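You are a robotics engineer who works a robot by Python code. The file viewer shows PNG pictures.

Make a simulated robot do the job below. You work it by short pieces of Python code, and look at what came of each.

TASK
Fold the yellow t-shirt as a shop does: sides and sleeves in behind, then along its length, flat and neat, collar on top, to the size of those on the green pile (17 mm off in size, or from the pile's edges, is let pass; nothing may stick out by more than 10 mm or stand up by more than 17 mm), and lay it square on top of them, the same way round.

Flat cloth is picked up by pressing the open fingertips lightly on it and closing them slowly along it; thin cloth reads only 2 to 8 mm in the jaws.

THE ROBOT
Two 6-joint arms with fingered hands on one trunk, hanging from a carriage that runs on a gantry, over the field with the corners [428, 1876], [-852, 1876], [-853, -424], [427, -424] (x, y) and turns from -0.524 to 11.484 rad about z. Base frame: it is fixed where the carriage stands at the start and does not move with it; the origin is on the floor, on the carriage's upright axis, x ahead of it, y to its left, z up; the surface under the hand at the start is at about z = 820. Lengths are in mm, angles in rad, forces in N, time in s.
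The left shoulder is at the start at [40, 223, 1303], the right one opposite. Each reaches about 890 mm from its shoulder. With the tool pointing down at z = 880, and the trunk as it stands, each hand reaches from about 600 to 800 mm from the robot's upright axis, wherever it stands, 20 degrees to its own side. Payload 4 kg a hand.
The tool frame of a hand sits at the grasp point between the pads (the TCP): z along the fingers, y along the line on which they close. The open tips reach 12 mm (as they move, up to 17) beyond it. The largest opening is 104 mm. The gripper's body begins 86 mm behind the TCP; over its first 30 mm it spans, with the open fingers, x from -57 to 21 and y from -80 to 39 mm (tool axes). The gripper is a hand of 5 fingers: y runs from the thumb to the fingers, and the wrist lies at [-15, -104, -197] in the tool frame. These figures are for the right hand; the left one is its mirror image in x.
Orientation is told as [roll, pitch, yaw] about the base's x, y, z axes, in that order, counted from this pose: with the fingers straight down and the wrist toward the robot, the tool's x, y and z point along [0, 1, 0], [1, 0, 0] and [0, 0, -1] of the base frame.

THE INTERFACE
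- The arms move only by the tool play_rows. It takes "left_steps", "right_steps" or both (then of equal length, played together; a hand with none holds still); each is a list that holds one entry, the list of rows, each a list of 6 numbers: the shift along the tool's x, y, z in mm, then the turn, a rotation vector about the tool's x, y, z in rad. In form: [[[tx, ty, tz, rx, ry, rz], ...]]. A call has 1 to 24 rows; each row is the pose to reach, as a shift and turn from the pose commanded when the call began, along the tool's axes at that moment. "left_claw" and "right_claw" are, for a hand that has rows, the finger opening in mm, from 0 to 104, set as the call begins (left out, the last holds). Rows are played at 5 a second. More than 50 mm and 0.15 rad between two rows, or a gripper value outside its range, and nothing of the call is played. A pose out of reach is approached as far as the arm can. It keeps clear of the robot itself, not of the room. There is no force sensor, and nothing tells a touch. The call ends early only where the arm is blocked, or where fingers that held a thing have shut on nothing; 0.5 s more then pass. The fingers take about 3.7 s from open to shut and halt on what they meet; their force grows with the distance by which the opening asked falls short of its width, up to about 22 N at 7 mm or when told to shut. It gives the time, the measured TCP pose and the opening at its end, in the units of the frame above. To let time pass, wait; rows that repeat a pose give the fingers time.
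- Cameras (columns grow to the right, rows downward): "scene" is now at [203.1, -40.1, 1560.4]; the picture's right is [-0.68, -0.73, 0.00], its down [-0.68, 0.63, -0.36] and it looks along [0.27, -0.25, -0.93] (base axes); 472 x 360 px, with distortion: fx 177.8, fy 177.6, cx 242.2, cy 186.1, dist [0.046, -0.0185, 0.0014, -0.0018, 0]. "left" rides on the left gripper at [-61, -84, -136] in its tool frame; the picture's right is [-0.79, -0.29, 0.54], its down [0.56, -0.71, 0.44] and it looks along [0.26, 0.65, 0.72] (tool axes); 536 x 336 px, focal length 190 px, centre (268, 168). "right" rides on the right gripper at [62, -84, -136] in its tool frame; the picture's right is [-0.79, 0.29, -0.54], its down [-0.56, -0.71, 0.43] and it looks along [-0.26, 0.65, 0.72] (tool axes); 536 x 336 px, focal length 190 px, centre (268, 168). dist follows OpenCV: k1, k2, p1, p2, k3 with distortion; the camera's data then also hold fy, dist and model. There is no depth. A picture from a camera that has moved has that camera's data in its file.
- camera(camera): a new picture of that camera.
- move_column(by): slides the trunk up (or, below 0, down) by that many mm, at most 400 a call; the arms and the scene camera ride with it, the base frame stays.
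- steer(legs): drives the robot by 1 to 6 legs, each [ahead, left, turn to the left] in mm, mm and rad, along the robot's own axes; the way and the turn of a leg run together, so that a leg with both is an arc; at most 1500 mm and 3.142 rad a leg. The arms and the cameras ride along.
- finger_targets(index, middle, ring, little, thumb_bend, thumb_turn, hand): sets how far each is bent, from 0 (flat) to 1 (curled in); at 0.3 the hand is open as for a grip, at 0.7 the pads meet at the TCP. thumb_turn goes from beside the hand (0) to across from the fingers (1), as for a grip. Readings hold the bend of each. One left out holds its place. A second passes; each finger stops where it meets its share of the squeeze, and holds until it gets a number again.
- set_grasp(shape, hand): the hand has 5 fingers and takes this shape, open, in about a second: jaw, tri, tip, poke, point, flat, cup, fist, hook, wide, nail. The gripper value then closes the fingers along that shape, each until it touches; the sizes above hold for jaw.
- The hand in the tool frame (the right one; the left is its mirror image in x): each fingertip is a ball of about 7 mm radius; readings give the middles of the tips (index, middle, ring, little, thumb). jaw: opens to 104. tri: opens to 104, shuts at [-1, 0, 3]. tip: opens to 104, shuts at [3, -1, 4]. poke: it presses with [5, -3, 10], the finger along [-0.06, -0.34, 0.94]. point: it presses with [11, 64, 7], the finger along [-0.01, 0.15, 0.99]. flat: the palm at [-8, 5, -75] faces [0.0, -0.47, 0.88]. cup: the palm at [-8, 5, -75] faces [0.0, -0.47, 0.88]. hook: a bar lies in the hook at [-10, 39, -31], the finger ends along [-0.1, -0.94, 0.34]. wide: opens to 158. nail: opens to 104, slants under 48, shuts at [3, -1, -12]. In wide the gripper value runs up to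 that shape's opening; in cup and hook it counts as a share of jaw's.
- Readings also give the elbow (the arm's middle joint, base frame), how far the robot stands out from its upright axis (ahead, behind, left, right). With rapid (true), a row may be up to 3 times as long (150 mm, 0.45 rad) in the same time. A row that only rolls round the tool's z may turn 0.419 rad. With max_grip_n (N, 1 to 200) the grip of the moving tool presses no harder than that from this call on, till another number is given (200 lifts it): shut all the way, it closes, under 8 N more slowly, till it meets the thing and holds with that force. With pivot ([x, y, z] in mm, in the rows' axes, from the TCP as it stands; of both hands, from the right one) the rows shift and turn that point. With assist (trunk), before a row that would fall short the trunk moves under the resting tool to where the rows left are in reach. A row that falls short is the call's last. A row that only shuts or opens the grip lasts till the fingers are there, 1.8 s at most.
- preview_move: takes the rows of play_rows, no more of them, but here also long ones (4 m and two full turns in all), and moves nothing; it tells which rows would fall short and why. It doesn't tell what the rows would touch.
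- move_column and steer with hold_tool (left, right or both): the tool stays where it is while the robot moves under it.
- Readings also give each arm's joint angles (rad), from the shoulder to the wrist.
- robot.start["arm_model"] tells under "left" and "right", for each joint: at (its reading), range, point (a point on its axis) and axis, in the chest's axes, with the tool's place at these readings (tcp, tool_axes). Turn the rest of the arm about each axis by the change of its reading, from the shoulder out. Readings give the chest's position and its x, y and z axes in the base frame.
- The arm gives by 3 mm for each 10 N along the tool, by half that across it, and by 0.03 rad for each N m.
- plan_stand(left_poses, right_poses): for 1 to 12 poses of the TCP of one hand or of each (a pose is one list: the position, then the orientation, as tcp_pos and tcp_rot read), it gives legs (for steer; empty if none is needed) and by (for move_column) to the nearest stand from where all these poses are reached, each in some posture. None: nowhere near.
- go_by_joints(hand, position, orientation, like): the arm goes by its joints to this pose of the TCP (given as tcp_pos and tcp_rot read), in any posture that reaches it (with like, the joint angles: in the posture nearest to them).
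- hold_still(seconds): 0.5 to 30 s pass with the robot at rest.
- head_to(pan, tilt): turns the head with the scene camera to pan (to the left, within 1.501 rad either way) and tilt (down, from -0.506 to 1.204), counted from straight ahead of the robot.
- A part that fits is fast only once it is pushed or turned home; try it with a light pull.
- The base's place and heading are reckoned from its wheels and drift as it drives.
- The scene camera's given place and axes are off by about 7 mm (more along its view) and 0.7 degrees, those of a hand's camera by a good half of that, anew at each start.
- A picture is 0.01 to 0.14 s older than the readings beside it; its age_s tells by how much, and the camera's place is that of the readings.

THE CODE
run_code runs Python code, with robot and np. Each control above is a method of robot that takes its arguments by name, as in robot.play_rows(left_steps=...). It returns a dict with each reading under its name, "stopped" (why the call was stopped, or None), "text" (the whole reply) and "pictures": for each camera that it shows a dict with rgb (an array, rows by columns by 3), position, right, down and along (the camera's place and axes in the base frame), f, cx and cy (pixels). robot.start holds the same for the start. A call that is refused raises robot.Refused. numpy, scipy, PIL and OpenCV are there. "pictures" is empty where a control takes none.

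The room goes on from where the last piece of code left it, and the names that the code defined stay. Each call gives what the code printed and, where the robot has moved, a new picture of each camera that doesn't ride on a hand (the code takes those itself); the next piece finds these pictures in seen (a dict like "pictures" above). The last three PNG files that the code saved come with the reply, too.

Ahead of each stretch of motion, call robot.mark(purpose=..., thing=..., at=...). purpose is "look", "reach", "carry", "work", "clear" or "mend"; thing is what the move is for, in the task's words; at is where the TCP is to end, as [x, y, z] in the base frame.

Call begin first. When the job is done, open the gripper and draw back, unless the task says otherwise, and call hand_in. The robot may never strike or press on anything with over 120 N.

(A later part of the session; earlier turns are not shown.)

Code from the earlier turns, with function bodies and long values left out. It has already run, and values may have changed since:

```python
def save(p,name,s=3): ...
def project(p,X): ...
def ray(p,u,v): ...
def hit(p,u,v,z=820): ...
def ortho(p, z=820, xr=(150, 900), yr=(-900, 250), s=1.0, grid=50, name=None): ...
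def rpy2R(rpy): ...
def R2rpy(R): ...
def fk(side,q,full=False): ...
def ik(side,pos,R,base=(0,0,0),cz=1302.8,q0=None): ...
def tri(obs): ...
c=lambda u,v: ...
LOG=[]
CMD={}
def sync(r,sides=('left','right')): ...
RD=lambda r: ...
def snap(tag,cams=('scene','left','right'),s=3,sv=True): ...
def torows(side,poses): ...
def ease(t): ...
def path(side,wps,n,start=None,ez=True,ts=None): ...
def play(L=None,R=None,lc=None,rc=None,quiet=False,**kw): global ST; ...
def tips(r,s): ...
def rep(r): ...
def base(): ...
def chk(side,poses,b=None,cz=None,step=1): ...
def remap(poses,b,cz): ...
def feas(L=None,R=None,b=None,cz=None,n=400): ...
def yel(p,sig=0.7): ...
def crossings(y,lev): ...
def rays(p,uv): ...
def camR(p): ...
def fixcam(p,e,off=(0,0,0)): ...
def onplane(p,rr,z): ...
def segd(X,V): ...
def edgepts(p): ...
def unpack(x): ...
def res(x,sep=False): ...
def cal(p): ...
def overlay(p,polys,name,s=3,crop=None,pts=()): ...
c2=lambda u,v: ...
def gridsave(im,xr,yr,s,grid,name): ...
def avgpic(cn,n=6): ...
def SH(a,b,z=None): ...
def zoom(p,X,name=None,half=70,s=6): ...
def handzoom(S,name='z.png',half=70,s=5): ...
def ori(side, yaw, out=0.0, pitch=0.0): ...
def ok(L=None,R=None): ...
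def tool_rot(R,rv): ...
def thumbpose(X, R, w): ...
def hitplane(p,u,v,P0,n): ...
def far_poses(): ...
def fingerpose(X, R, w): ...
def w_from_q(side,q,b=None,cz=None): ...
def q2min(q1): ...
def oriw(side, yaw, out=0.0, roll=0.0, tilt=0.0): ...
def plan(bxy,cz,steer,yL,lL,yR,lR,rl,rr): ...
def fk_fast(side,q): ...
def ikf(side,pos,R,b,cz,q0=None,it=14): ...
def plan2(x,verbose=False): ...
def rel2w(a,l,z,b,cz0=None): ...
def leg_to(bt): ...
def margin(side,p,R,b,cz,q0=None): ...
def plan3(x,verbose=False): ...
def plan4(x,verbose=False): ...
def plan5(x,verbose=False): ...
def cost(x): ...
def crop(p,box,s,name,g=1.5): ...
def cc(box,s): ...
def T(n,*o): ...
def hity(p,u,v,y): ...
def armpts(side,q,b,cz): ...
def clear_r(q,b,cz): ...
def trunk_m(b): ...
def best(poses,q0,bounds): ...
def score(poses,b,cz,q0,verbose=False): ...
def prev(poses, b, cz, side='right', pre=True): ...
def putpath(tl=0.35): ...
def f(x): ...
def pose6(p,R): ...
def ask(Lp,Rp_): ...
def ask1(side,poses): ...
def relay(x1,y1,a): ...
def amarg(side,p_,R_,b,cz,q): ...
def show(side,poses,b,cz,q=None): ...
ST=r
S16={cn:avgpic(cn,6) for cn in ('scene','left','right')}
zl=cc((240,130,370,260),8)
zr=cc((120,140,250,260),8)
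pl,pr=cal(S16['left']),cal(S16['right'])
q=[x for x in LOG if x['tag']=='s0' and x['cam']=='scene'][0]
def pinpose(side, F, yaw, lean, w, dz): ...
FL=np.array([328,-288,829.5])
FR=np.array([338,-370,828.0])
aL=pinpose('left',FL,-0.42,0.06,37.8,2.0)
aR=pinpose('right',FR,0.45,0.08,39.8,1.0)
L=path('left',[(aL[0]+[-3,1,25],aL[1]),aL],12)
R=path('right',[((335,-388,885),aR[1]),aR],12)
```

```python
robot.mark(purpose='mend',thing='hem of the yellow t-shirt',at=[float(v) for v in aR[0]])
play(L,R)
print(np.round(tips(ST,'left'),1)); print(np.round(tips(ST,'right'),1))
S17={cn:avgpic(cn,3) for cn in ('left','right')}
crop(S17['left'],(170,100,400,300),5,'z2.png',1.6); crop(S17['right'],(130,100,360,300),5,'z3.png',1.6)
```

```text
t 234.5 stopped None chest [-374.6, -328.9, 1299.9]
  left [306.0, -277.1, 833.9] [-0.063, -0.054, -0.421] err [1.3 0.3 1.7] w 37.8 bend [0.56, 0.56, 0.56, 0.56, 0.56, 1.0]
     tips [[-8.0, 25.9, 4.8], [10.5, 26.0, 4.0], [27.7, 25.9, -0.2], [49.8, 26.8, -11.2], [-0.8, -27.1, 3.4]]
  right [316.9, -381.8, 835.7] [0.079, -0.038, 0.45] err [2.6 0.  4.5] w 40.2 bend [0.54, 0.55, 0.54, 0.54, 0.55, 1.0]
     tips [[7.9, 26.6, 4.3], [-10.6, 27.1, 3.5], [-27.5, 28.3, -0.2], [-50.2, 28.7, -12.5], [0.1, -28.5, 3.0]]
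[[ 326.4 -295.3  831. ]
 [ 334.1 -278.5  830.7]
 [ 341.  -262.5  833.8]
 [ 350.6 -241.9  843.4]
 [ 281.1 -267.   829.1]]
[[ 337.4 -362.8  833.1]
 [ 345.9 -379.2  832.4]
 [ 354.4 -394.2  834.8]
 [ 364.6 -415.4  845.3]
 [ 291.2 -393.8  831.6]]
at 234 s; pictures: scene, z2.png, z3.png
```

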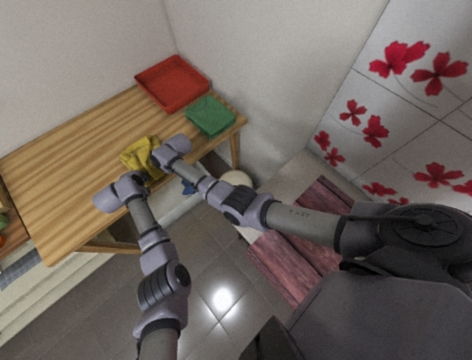

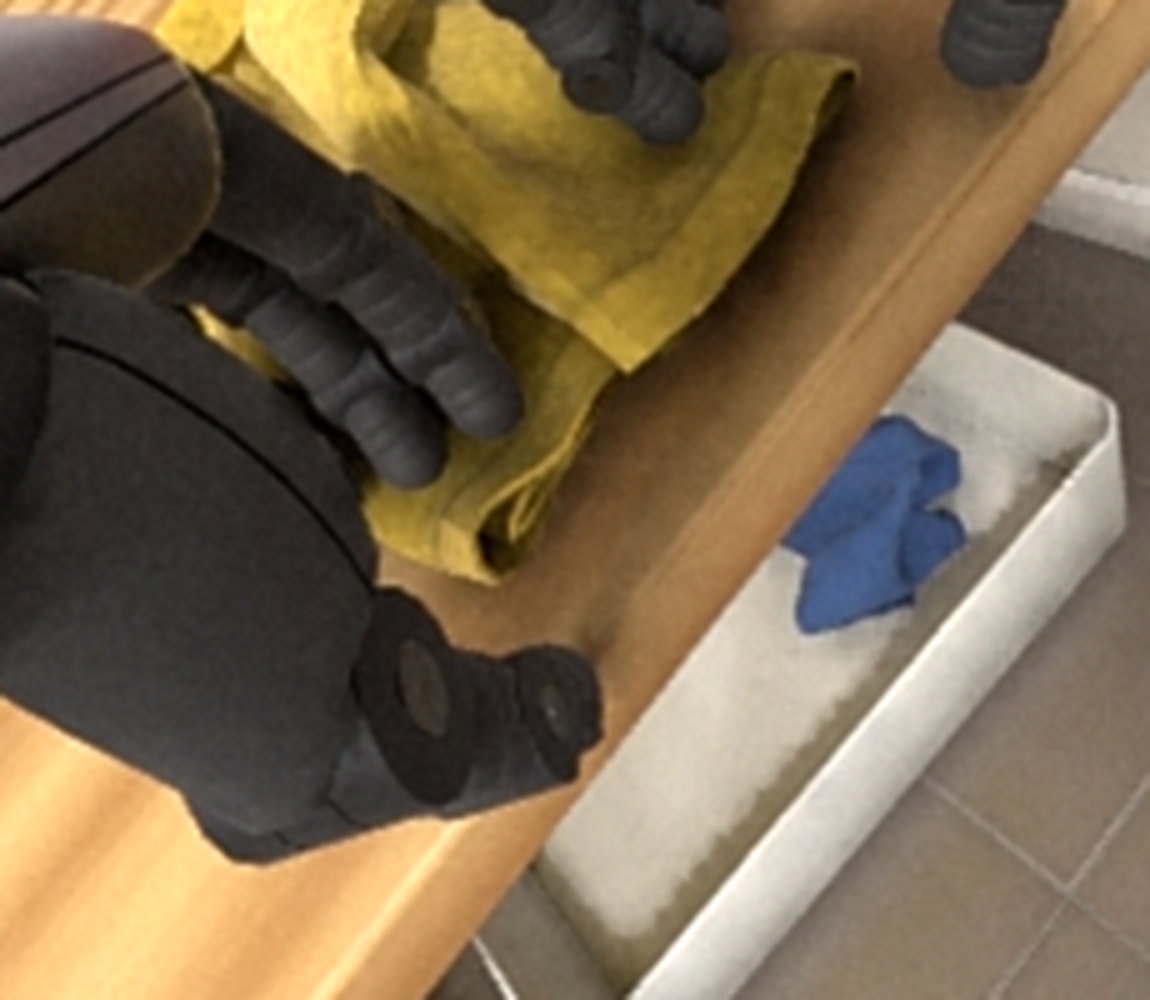

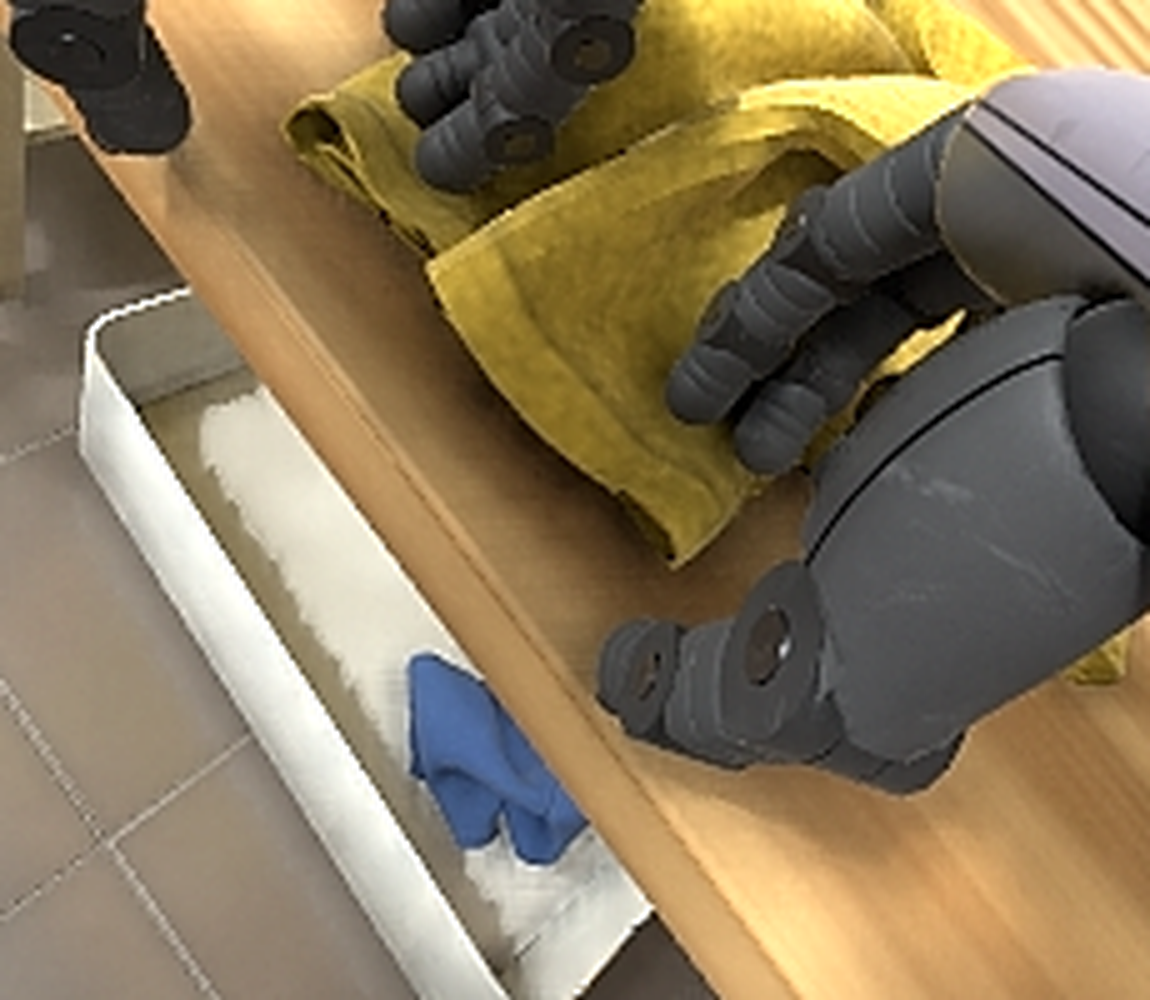

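```python
L=[pinpose('left',FL,-0.42,0.06,max(37.8-5.3*k,2),2.0) for k in range(1,10)]
R=[pinpose('right',FR+[0,0,min(k,2)],0.45,0.08,max(39.8-5.3*k,2),min(1.0+k,3.0)) for k in range(1,10)]
print(feas(L,R))
ok(L,R); play(L,R,lc=0,rc=0)
L=path('left',[((320,-275,862),L[-1][1]),((335,-232,925),oriw('left',-0.3,0.1,0,0.2))],10)
R=path('right',[((329,-384,862),R[-1][1]),((342,-425,925),oriw('right',0.3,0.1,0,0.2))],10)
ok(L,R); play(L,R)
S18={cn:avgpic(cn,3) for cn in ('scene','left','right')}
crop(S18['scene'],(100,110,200,200),10,'z1.png',1.3); crop(S18['left'],(0,0,536,336),2,'z2.png',1.4); crop(S18['right'],(0,0,536,336),2,'z3.png',1.4)
```

```text
every row is in reach
t 236.8 stopped None chest [-374.7, -329.0, 1299.7]
  left [321.8, -285.0, 834.4] [-0.059, -0.169, -0.422] err [ 1.1 -0.5  2.2] w 0.0 bend [0.69, 0.71, 0.72, 0.72, 0.7, 1.0]
     tips [[-6.0, 5.5, 4.8], [10.4, 4.2, 4.0], [26.4, 0.1, 0.8], [42.9, 1.5, -11.8], [0.3, -6.3, 5.1]]
  right [332.1, -374.7, 835.5] [0.079, -0.237, 0.447] err [ 1.4 -0.8  3.4] w 0.0 bend [0.68, 0.71, 0.72, 0.72, 0.7, 1.0]
     tips [[6.0, 3.8, 4.2], [-9.7, 3.7, 3.6], [-26.4, -0.9, 0.7], [-42.6, 0.9, -11.8], [0.6, -11.0, 4.0]]
t 239.4 stopped None chest [-375.3, -328.8, 1299.7]
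  left [334.4, -232.1, 925.1] [-0.099, -0.204, -0.304] err [-0.6 -0.1  0.1] w 0.0 bend [0.69, 0.7, 0.72, 0.72, 0.7, 1.0]
     tips [[-6.0, 5.5, 4.8], [10.4, 4.2, 4.0], [26.4, 0.1, 0.8], [42.9, 1.5, -11.8], [0.7, -4.3, 2.7]]
  right [341.8, -425.0, 925.1] [0.094, -0.201, 0.3] err [-0.2  0.   0.1] w 0.0 bend [0.68, 0.71, 0.72, 0.72, 0.7, 1.0]
     tips [[6.3, 5.9, 5.2], [-9.7, 3.7, 3.6], [-26.4, -0.9, 0.7], [-42.6, 0.9, -11.8], [-0.5, -7.2, 4.6]]
at 240 s; pictures: scene, z1.png, z2.png, z3.png
```

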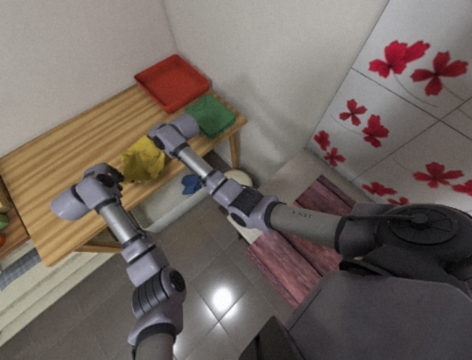

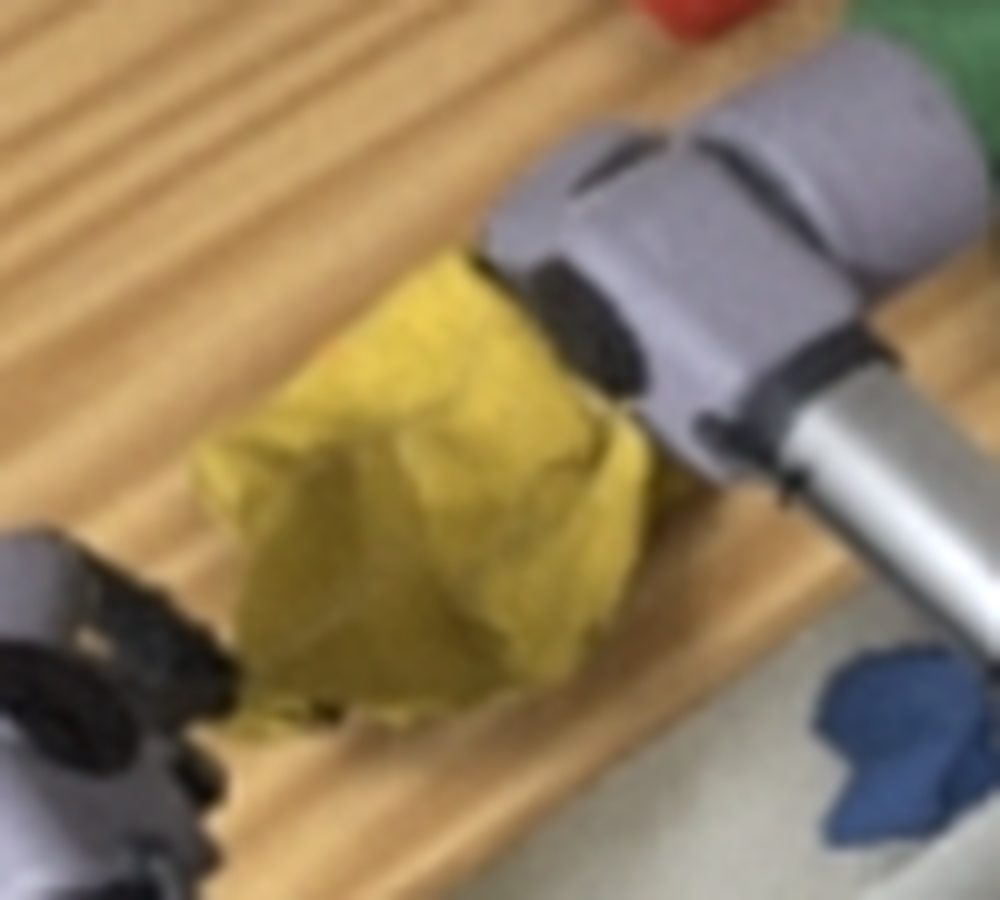

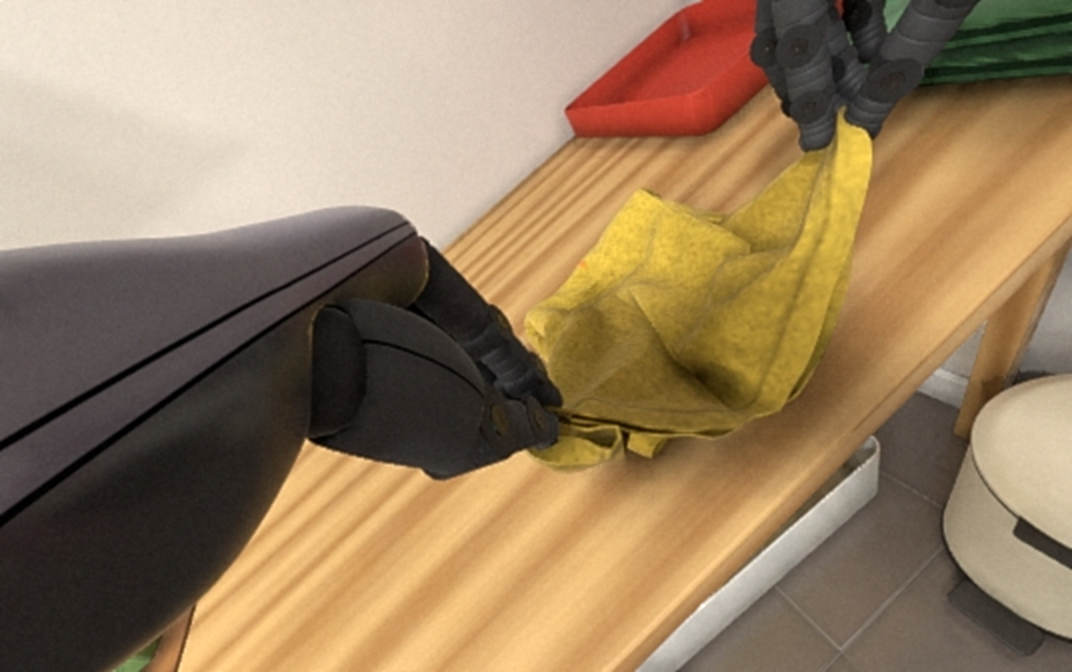

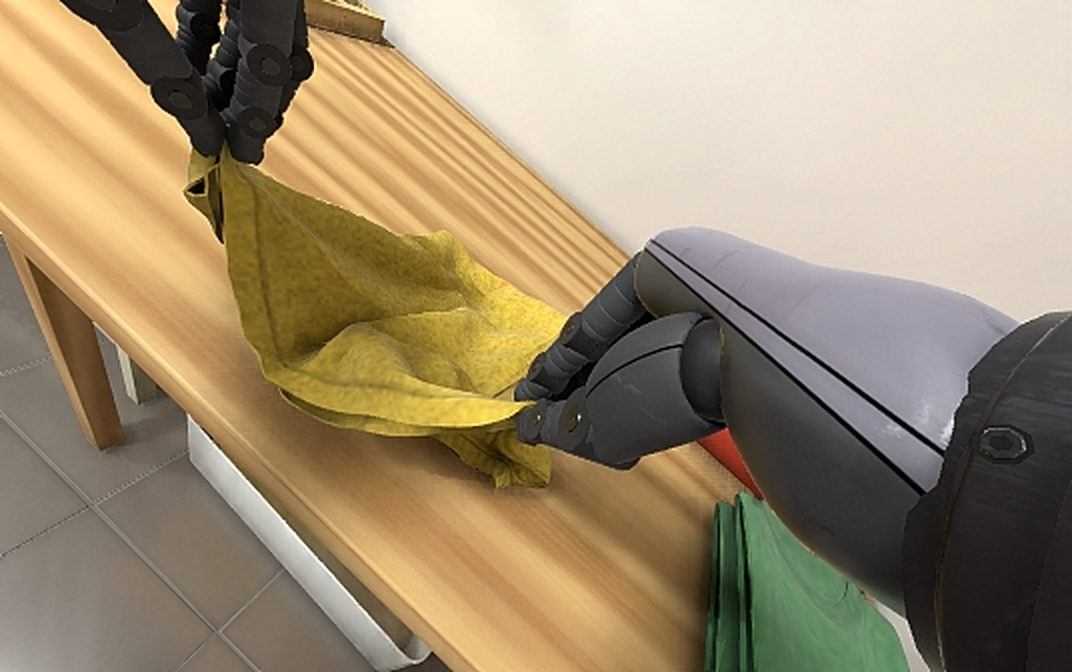

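```python
pl,pr=cal(S18['left']),cal(S18['right'])
X,e=tri([(pl,*c2(735,428)),(pr,*c2(268,378))]); print(X,e)
a_=np.array(ST['left_tcp_pos']); b_=np.array(ST['right_tcp_pos'])
print(np.linalg.norm(X-a_)+np.linalg.norm(X-b_))
for cz in (1300,):
    show('left',[((400,-215,1010),oriw('left',-0.1,0.05,0,0.1))],base(),cz); show('right',[((400,-460,1010),oriw('right',0.1,0.05,0,0.1))],base(),cz)
for bx in (60,100,120):
  for X_,Z_ in ((690,1000),(785,836)):
    show('left',[((X_,-218,Z_),oriw('left',-0.05,0.05,0,-0.1))],(bx,-340,0),1300)
```

```text
[ 319.73497347 -303.33830664  822.89699295] [array([2.9, 2.4]), array([ 2.8, -2.2])]
285.85873181212753
l [ 400 -215 1010] [ 1.02 -0.24  0.    0.77 -0.13 -1.06  0.08] m 46 lim 0 elb [ -33. -184. 1152.] wr [ 280. -178. 1195.]
r [ 400 -460 1010] [ 1.01 -0.2   0.    0.82 -0.1  -1.08  0.06] m 55 lim 1 elb [ -32. -483. 1145.] wr [ 280. -497. 1195.]
l [ 690 -218 1000] [ 0.68 -0.33  0.    1.45 -0.27 -1.59  0.03] m -7 lim 0 elb [ 328. -230. 1066.] wr [ 607. -189. 1206.]
l [ 785 -218  836] [ 1.07 -0.2   0.    0.2  -0.17 -0.71  0.22] m -85 lim 1 elb [ 410. -187. 1164.] wr [ 704. -189. 1050.]
l [ 690 -218 1000] [ 0.58 -0.39  0.    1.63 -0.32 -1.66 -0.03] m -42 lim 0 elb [ 340. -247. 1050.] wr [ 607. -189. 1206.]
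l [ 785 -218  836] [ 0.74 -0.23  0.    0.81 -0.19 -1.01  0.14] m 40 lim 0 elb [ 388. -196. 1073.] wr [ 702. -189. 1042.]
l [ 690 -218 1000] [ 0.53 -0.42  0.    1.71 -0.35 -1.69 -0.06] m -61 lim 0 elb [ 346. -256. 1044.] wr [ 607. -189. 1206.]
l [ 785 -218  836] [ 0.65 -0.25  0.    0.96 -0.2  -1.08  0.11] m 25 lim 0 elb [ 387. -201. 1054.] wr [ 702. -189. 1042.]
at 240 s; pictures: none, as the robot has not moved
```

```python
L=path('left',[((352,-212,992),oriw('left',-0.1,0.08,0,0.1))],8)
R=path('right',[((362,-463,992),oriw('right',0.15,0.08,0,0.1))],8)
ok(L,R)
robot.mark(purpose='mend',thing='hem of the yellow t-shirt',at=[680,-455,992])
play(L,R,quiet=True)
r=robot.steer(legs=[[310,8,0]]); ST=r; sync(r); rep(r); print(base())
S19={cn:avgpic(cn,3) for cn in ('scene','left','right')}
save(S19['scene'],'z1.png',3); crop(S19['left'],(0,0,536,336),2,'z2.png',1.4); crop(S19['right'],(0,0,536,336),2,'z3.png',1.4)
```

```text
t 245.4 stopped None chest [-62.3, -320.4, 1299.7]
  left [665.1, -203.7, 991.6] [-0.077, -0.103, -0.101] err [0. 0. 0.] w 0.0 bend [0.69, 0.7, 0.72, 0.72, 0.7, 1.0]
     tips [[-6.0, 5.5, 4.8], [10.4, 4.2, 4.0], [26.4, 0.1, 0.8], [42.9, 1.5, -11.8], [0.7, -4.3, 2.7]]
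  right [674.3, -455.2, 992.0] [0.077, -0.103, 0.148] err [0. 0. 0.] w 0.0 bend [0.67, 0.71, 0.72, 0.72, 0.7, 1.0]
     tips [[6.3, 5.9, 5.2], [-9.7, 3.7, 3.6], [-26.4, -0.9, 0.7], [-42.6, 0.9, -11.8], [-0.5, -7.2, 4.6]]
(-63.9, -323.9, -0.001)
at 246 s; pictures: scene, z1.png, z2.png, z3.png
```

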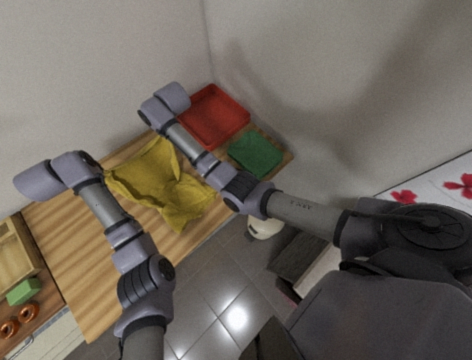

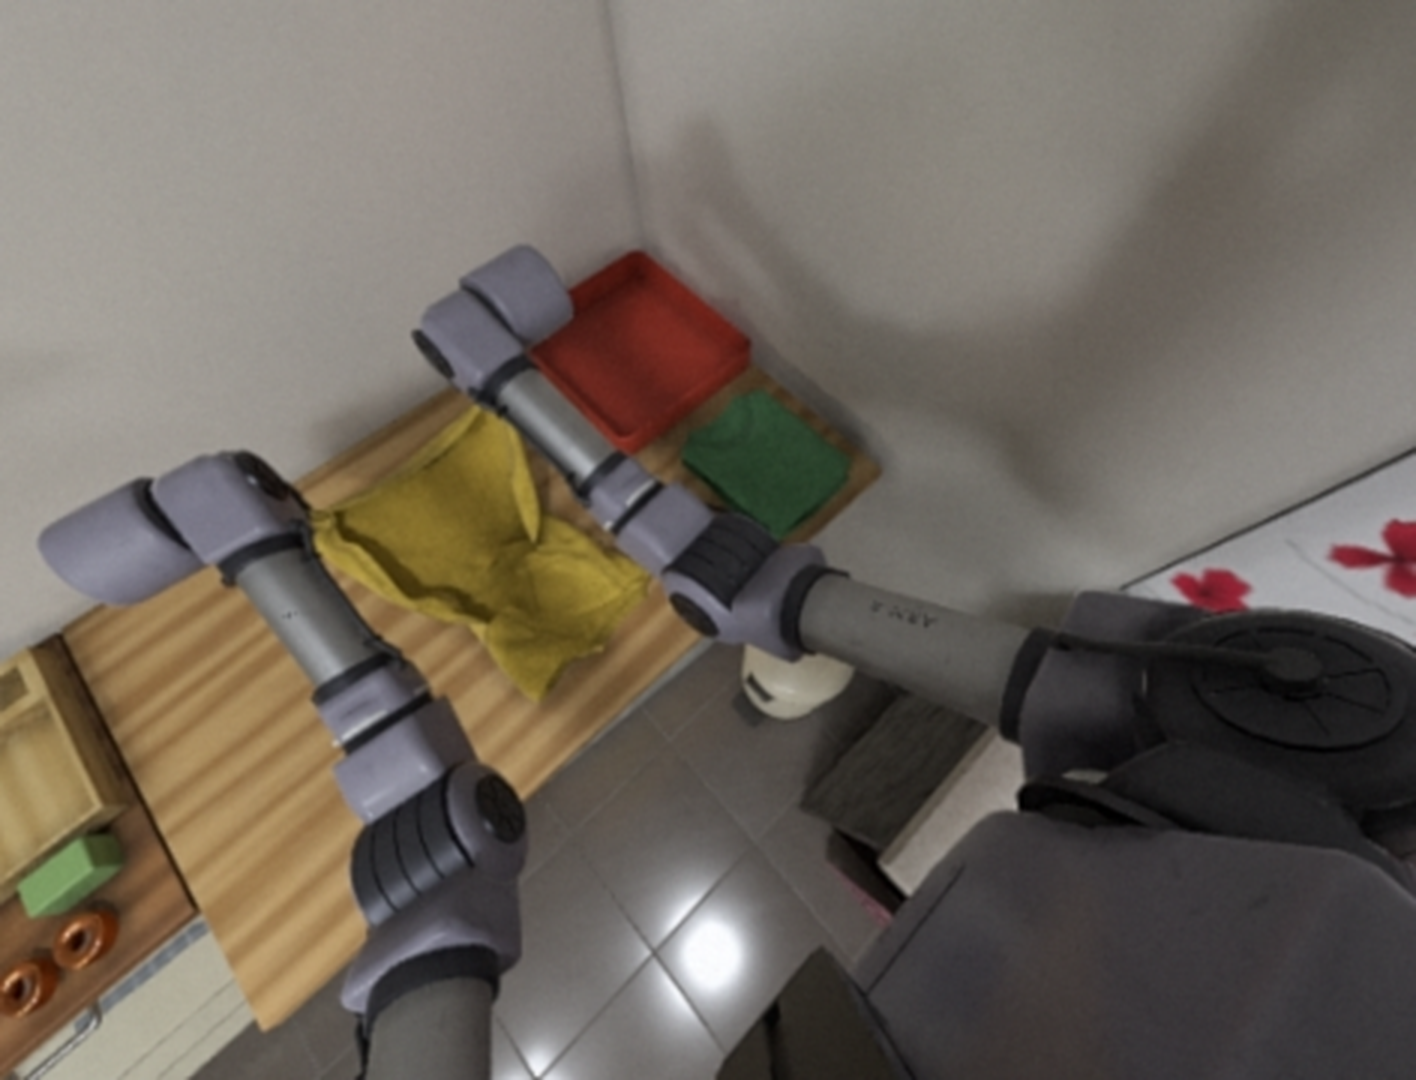

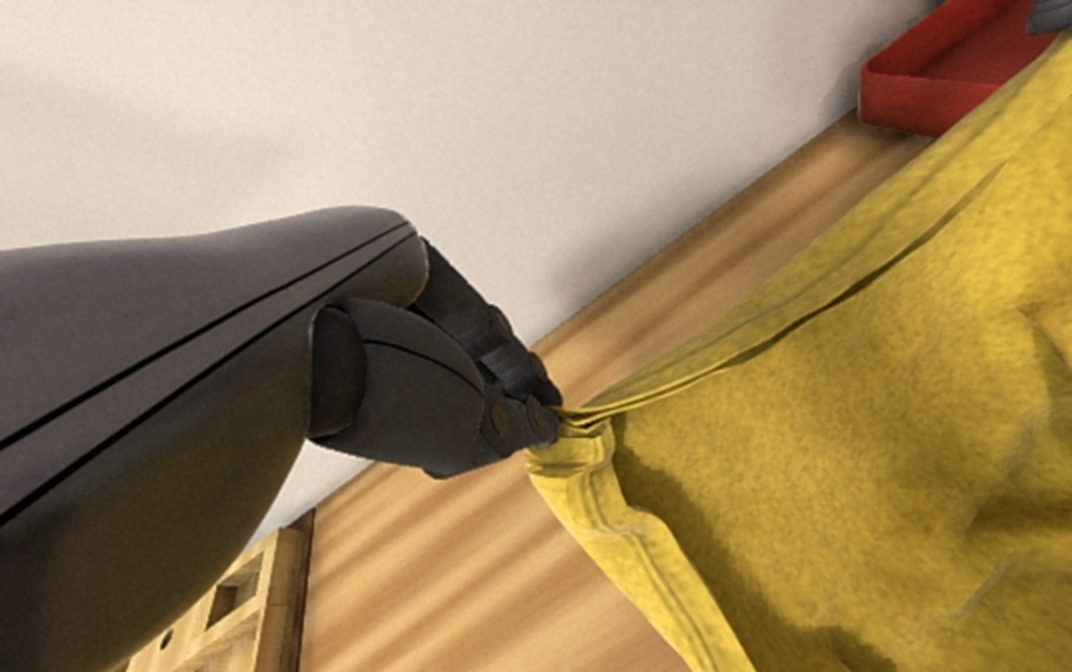

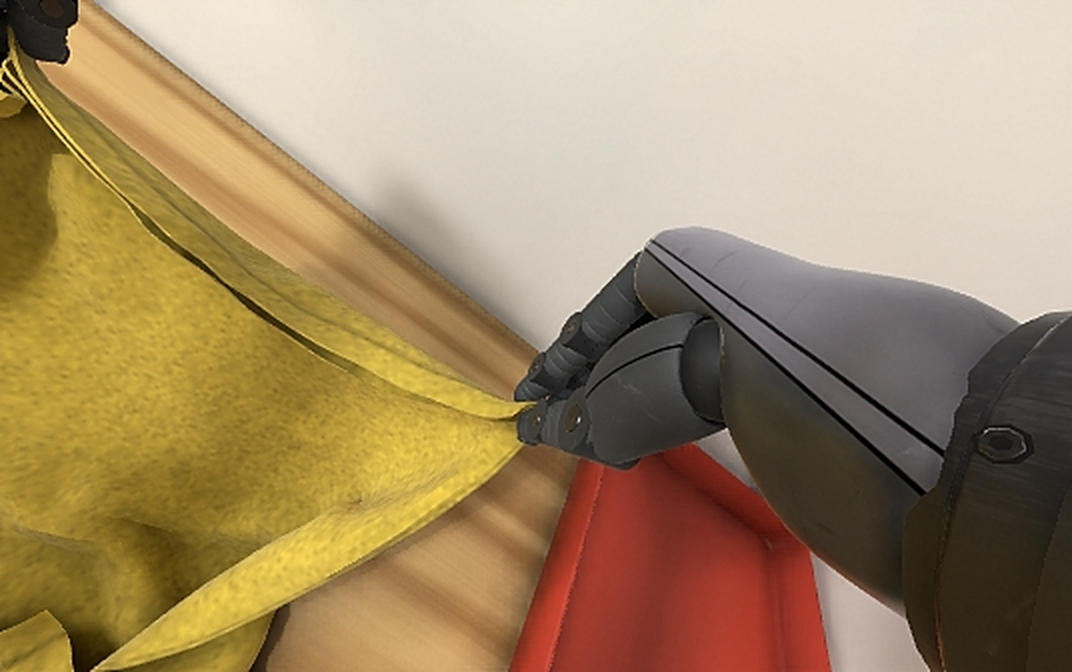

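```python
robot.mark(purpose='mend',thing='hem of the yellow t-shirt',at=[785,-445,840])
r=robot.move_column(by=-105); ST=r; sync(r); print(r['stopped'])
r=robot.steer(legs=[[108,12,0]]); ST=r; sync(r); rep(r); print(base())
S20={cn:avgpic(cn,4) for cn in ('scene','left','right')}
ortho(cal(S20['scene']),830,(300,860),(-560,-120),2,50,'z1.png'); crop(S20['left'],(0,0,536,336),2,'z2.png',1.4); crop(S20['right'],(0,0,536,336),2,'z3.png',1.4)
```

```text
None
t 249.4 stopped None chest [44.4, -308.6, 1194.8]
  left [771.5, -191.8, 886.4] [-0.077, -0.103, -0.101] err [0. 0. 0.] w 0.0 bend [0.69, 0.7, 0.72, 0.72, 0.7, 1.0]
     tips [[-6.0, 5.5, 4.8], [10.4, 4.2, 4.0], [26.4, 0.1, 0.8], [42.9, 1.5, -11.8], [0.7, -4.3, 2.7]]
  right [780.9, -443.6, 886.8] [0.077, -0.101, 0.148] err [0. 0. 0.] w 0.0 bend [0.67, 0.71, 0.72, 0.72, 0.7, 1.0]
     tips [[6.3, 5.9, 5.2], [-9.7, 3.7, 3.6], [-26.4, -0.9, 0.7], [-42.6, 0.9, -11.8], [-0.5, -7.2, 4.6]]
(45.2, -311.1, 0.002)
at 250 s; pictures: scene, z1.png, z2.png, z3.png
```

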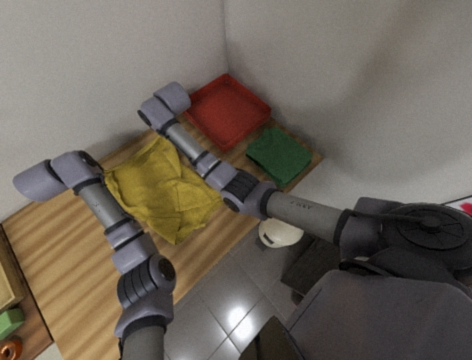

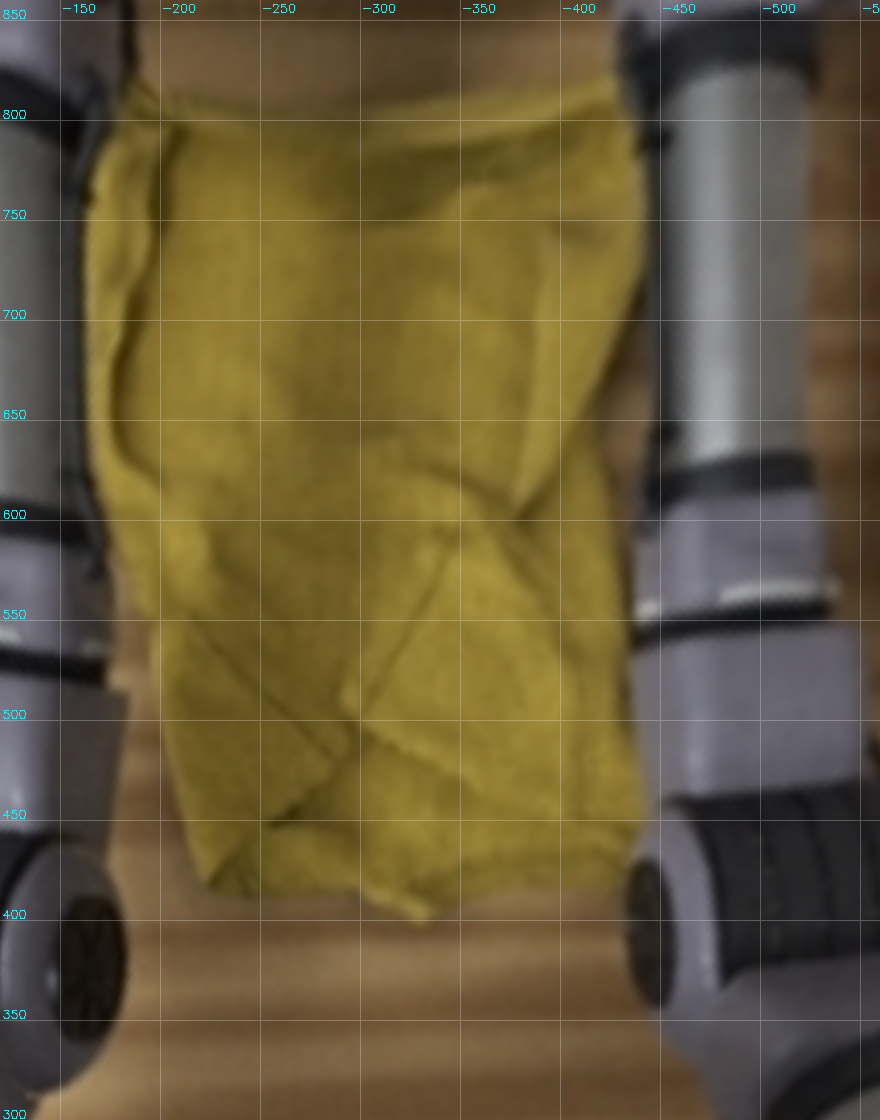

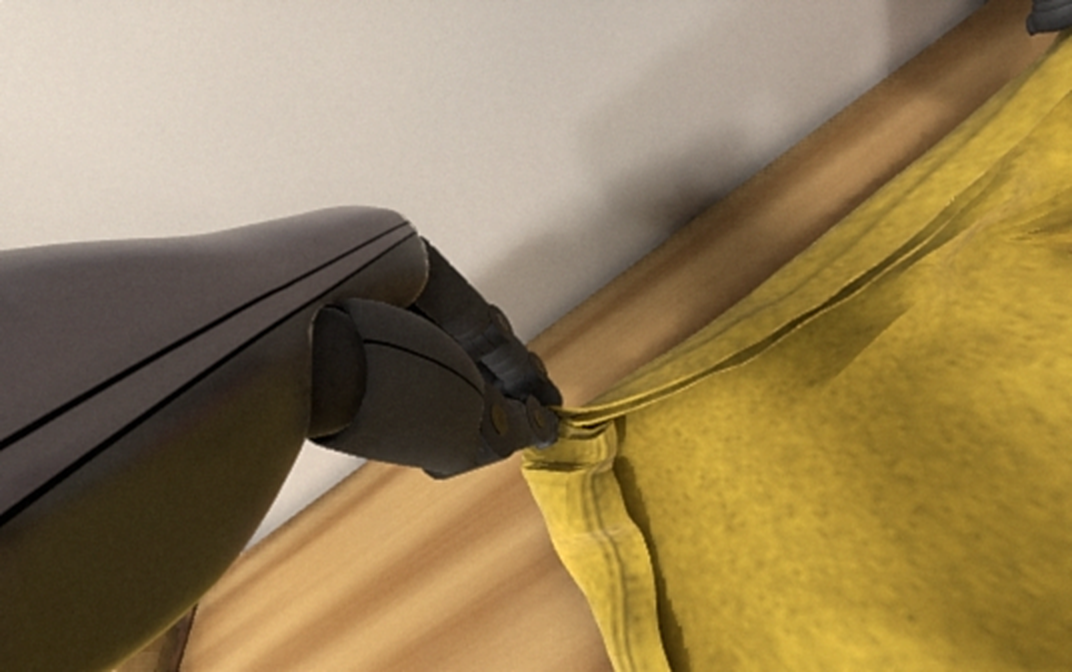

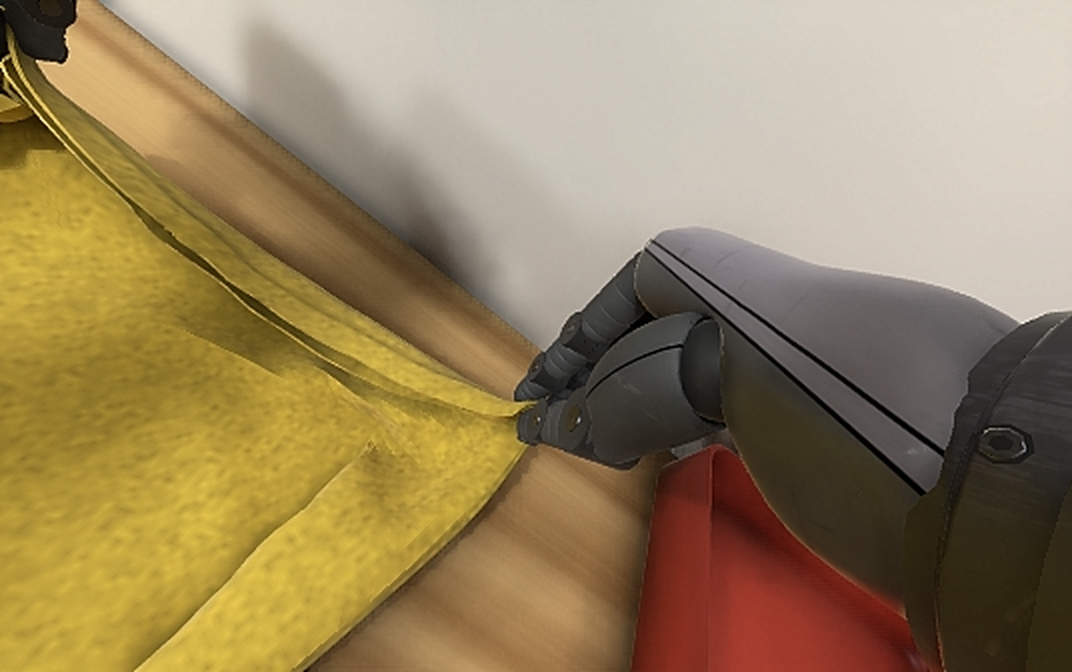

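```python
pl,pr,ps=cal(S20['left']),cal(S20['right']),cal(S20['scene'])
print([np.round(hit(pl,*c2(u,v),819.5)) for u,v in [(365,463),(600,297),(800,155),(985,8)]])
print([np.round(hit(pr,*c2(u,v),819.5)) for u,v in [(100,5),(300,160),(530,345)]])
crop(S20['scene'],(100,125,235,255),8,'z1.png',1.4)
```

```text
[array([882., -25., 820.]), array([ 876., -248.,  820.]), array([ 872., -403.,  820.]), array([ 880., -540.,  820.])]
[array([883., -69., 820.]), array([ 885., -225.,  820.]), array([ 881., -436.,  820.])]
at 250 s; pictures: z1.png
```

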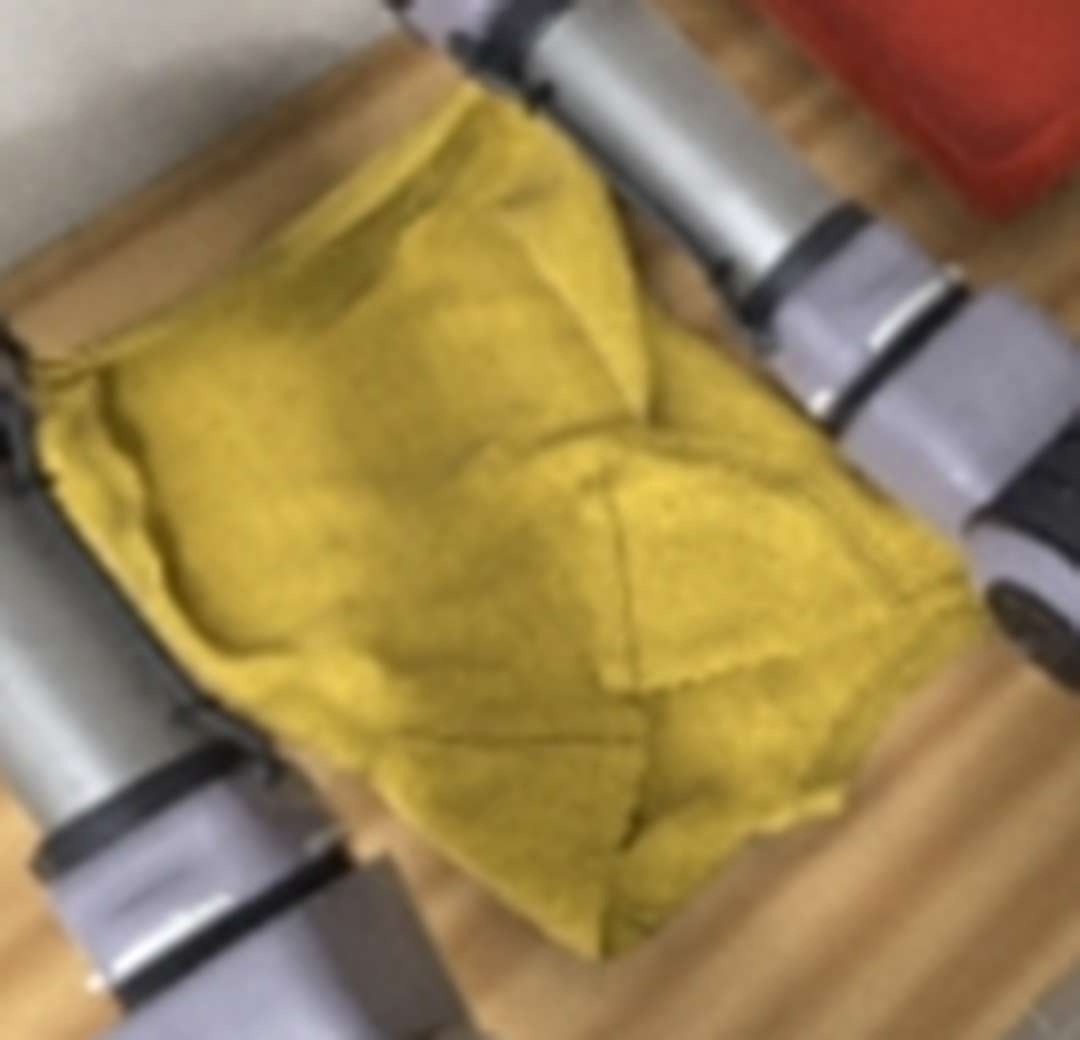

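```python
robot.mark(purpose='mend',thing='hem of the yellow t-shirt',at=[812,-444,840])
r=robot.steer(legs=[[42,0,0]]); ST=r; sync(r); print(base(),r['stopped'])
pL,RLc=CMD['left']; pR,RRc=CMD['right']
L=path('left',[((803,pL[1],841),oriw('left',-0.1,0.06,0,0.0))],6); R=path('right',[((813,pR[1],845),oriw('right',0.15,0.06,0,0.0))],6)
ok(L,R); play(L,R,quiet=True)
p_,R_=L[-1]
L=[L[-1]]*3+path('left',[(p_+[4,2,18],R_),(p_+[-15,25,80],R_),((740,-90,990),oriw('left',-0.5,0.1,0,0.1))],13,ts=[0,0.25,0.55,1])
ok(L=L)
robot.mark(purpose='clear',thing='hem of the yellow t-shirt',at=[740,-90,990])
play(L=L,lc=36)
S21={cn:avgpic(cn,4) for cn in ('scene','left','right')}
ortho(cal(S21['scene']),828,(340,880),(-540,-120),2,50,'z1.png'); crop(S21['left'],(0,0,536,336),2,'z2.png',1.4); crop(S21['right'],(0,0,536,336),2,'z3.png',1.4)
```

```text
(86.4, -306.6, 0.002) None
t 257.0 stopped None chest [85.8, -308.3, 1194.8]
  left [740.3, -89.8, 990.2] [-0.094, -0.103, -0.506] err [0.3 0.2 0.2] w 35.1 bend [0.56, 0.56, 0.56, 0.57, 0.56, 1.0]
     tips [[-7.8, 25.5, 4.7], [9.8, 25.7, 3.6], [28.2, 24.9, 0.4], [48.8, 26.3, -12.0], [0.4, -25.8, 3.0]]
  right [813.6, -443.3, 845.2] [0.061, 0.0, 0.15] err [0.6 0.1 0.2] w 0.0 bend [0.67, 0.71, 0.72, 0.72, 0.7, 1.0]
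     tips [[6.3, 5.9, 5.2], [-9.7, 3.7, 3.6], [-26.4, -0.9, 0.7], [-42.6, 0.9, -11.8], [-0.9, -7.6, 2.9]]
at 257 s; pictures: scene, z1.png, z2.png, z3.png
```

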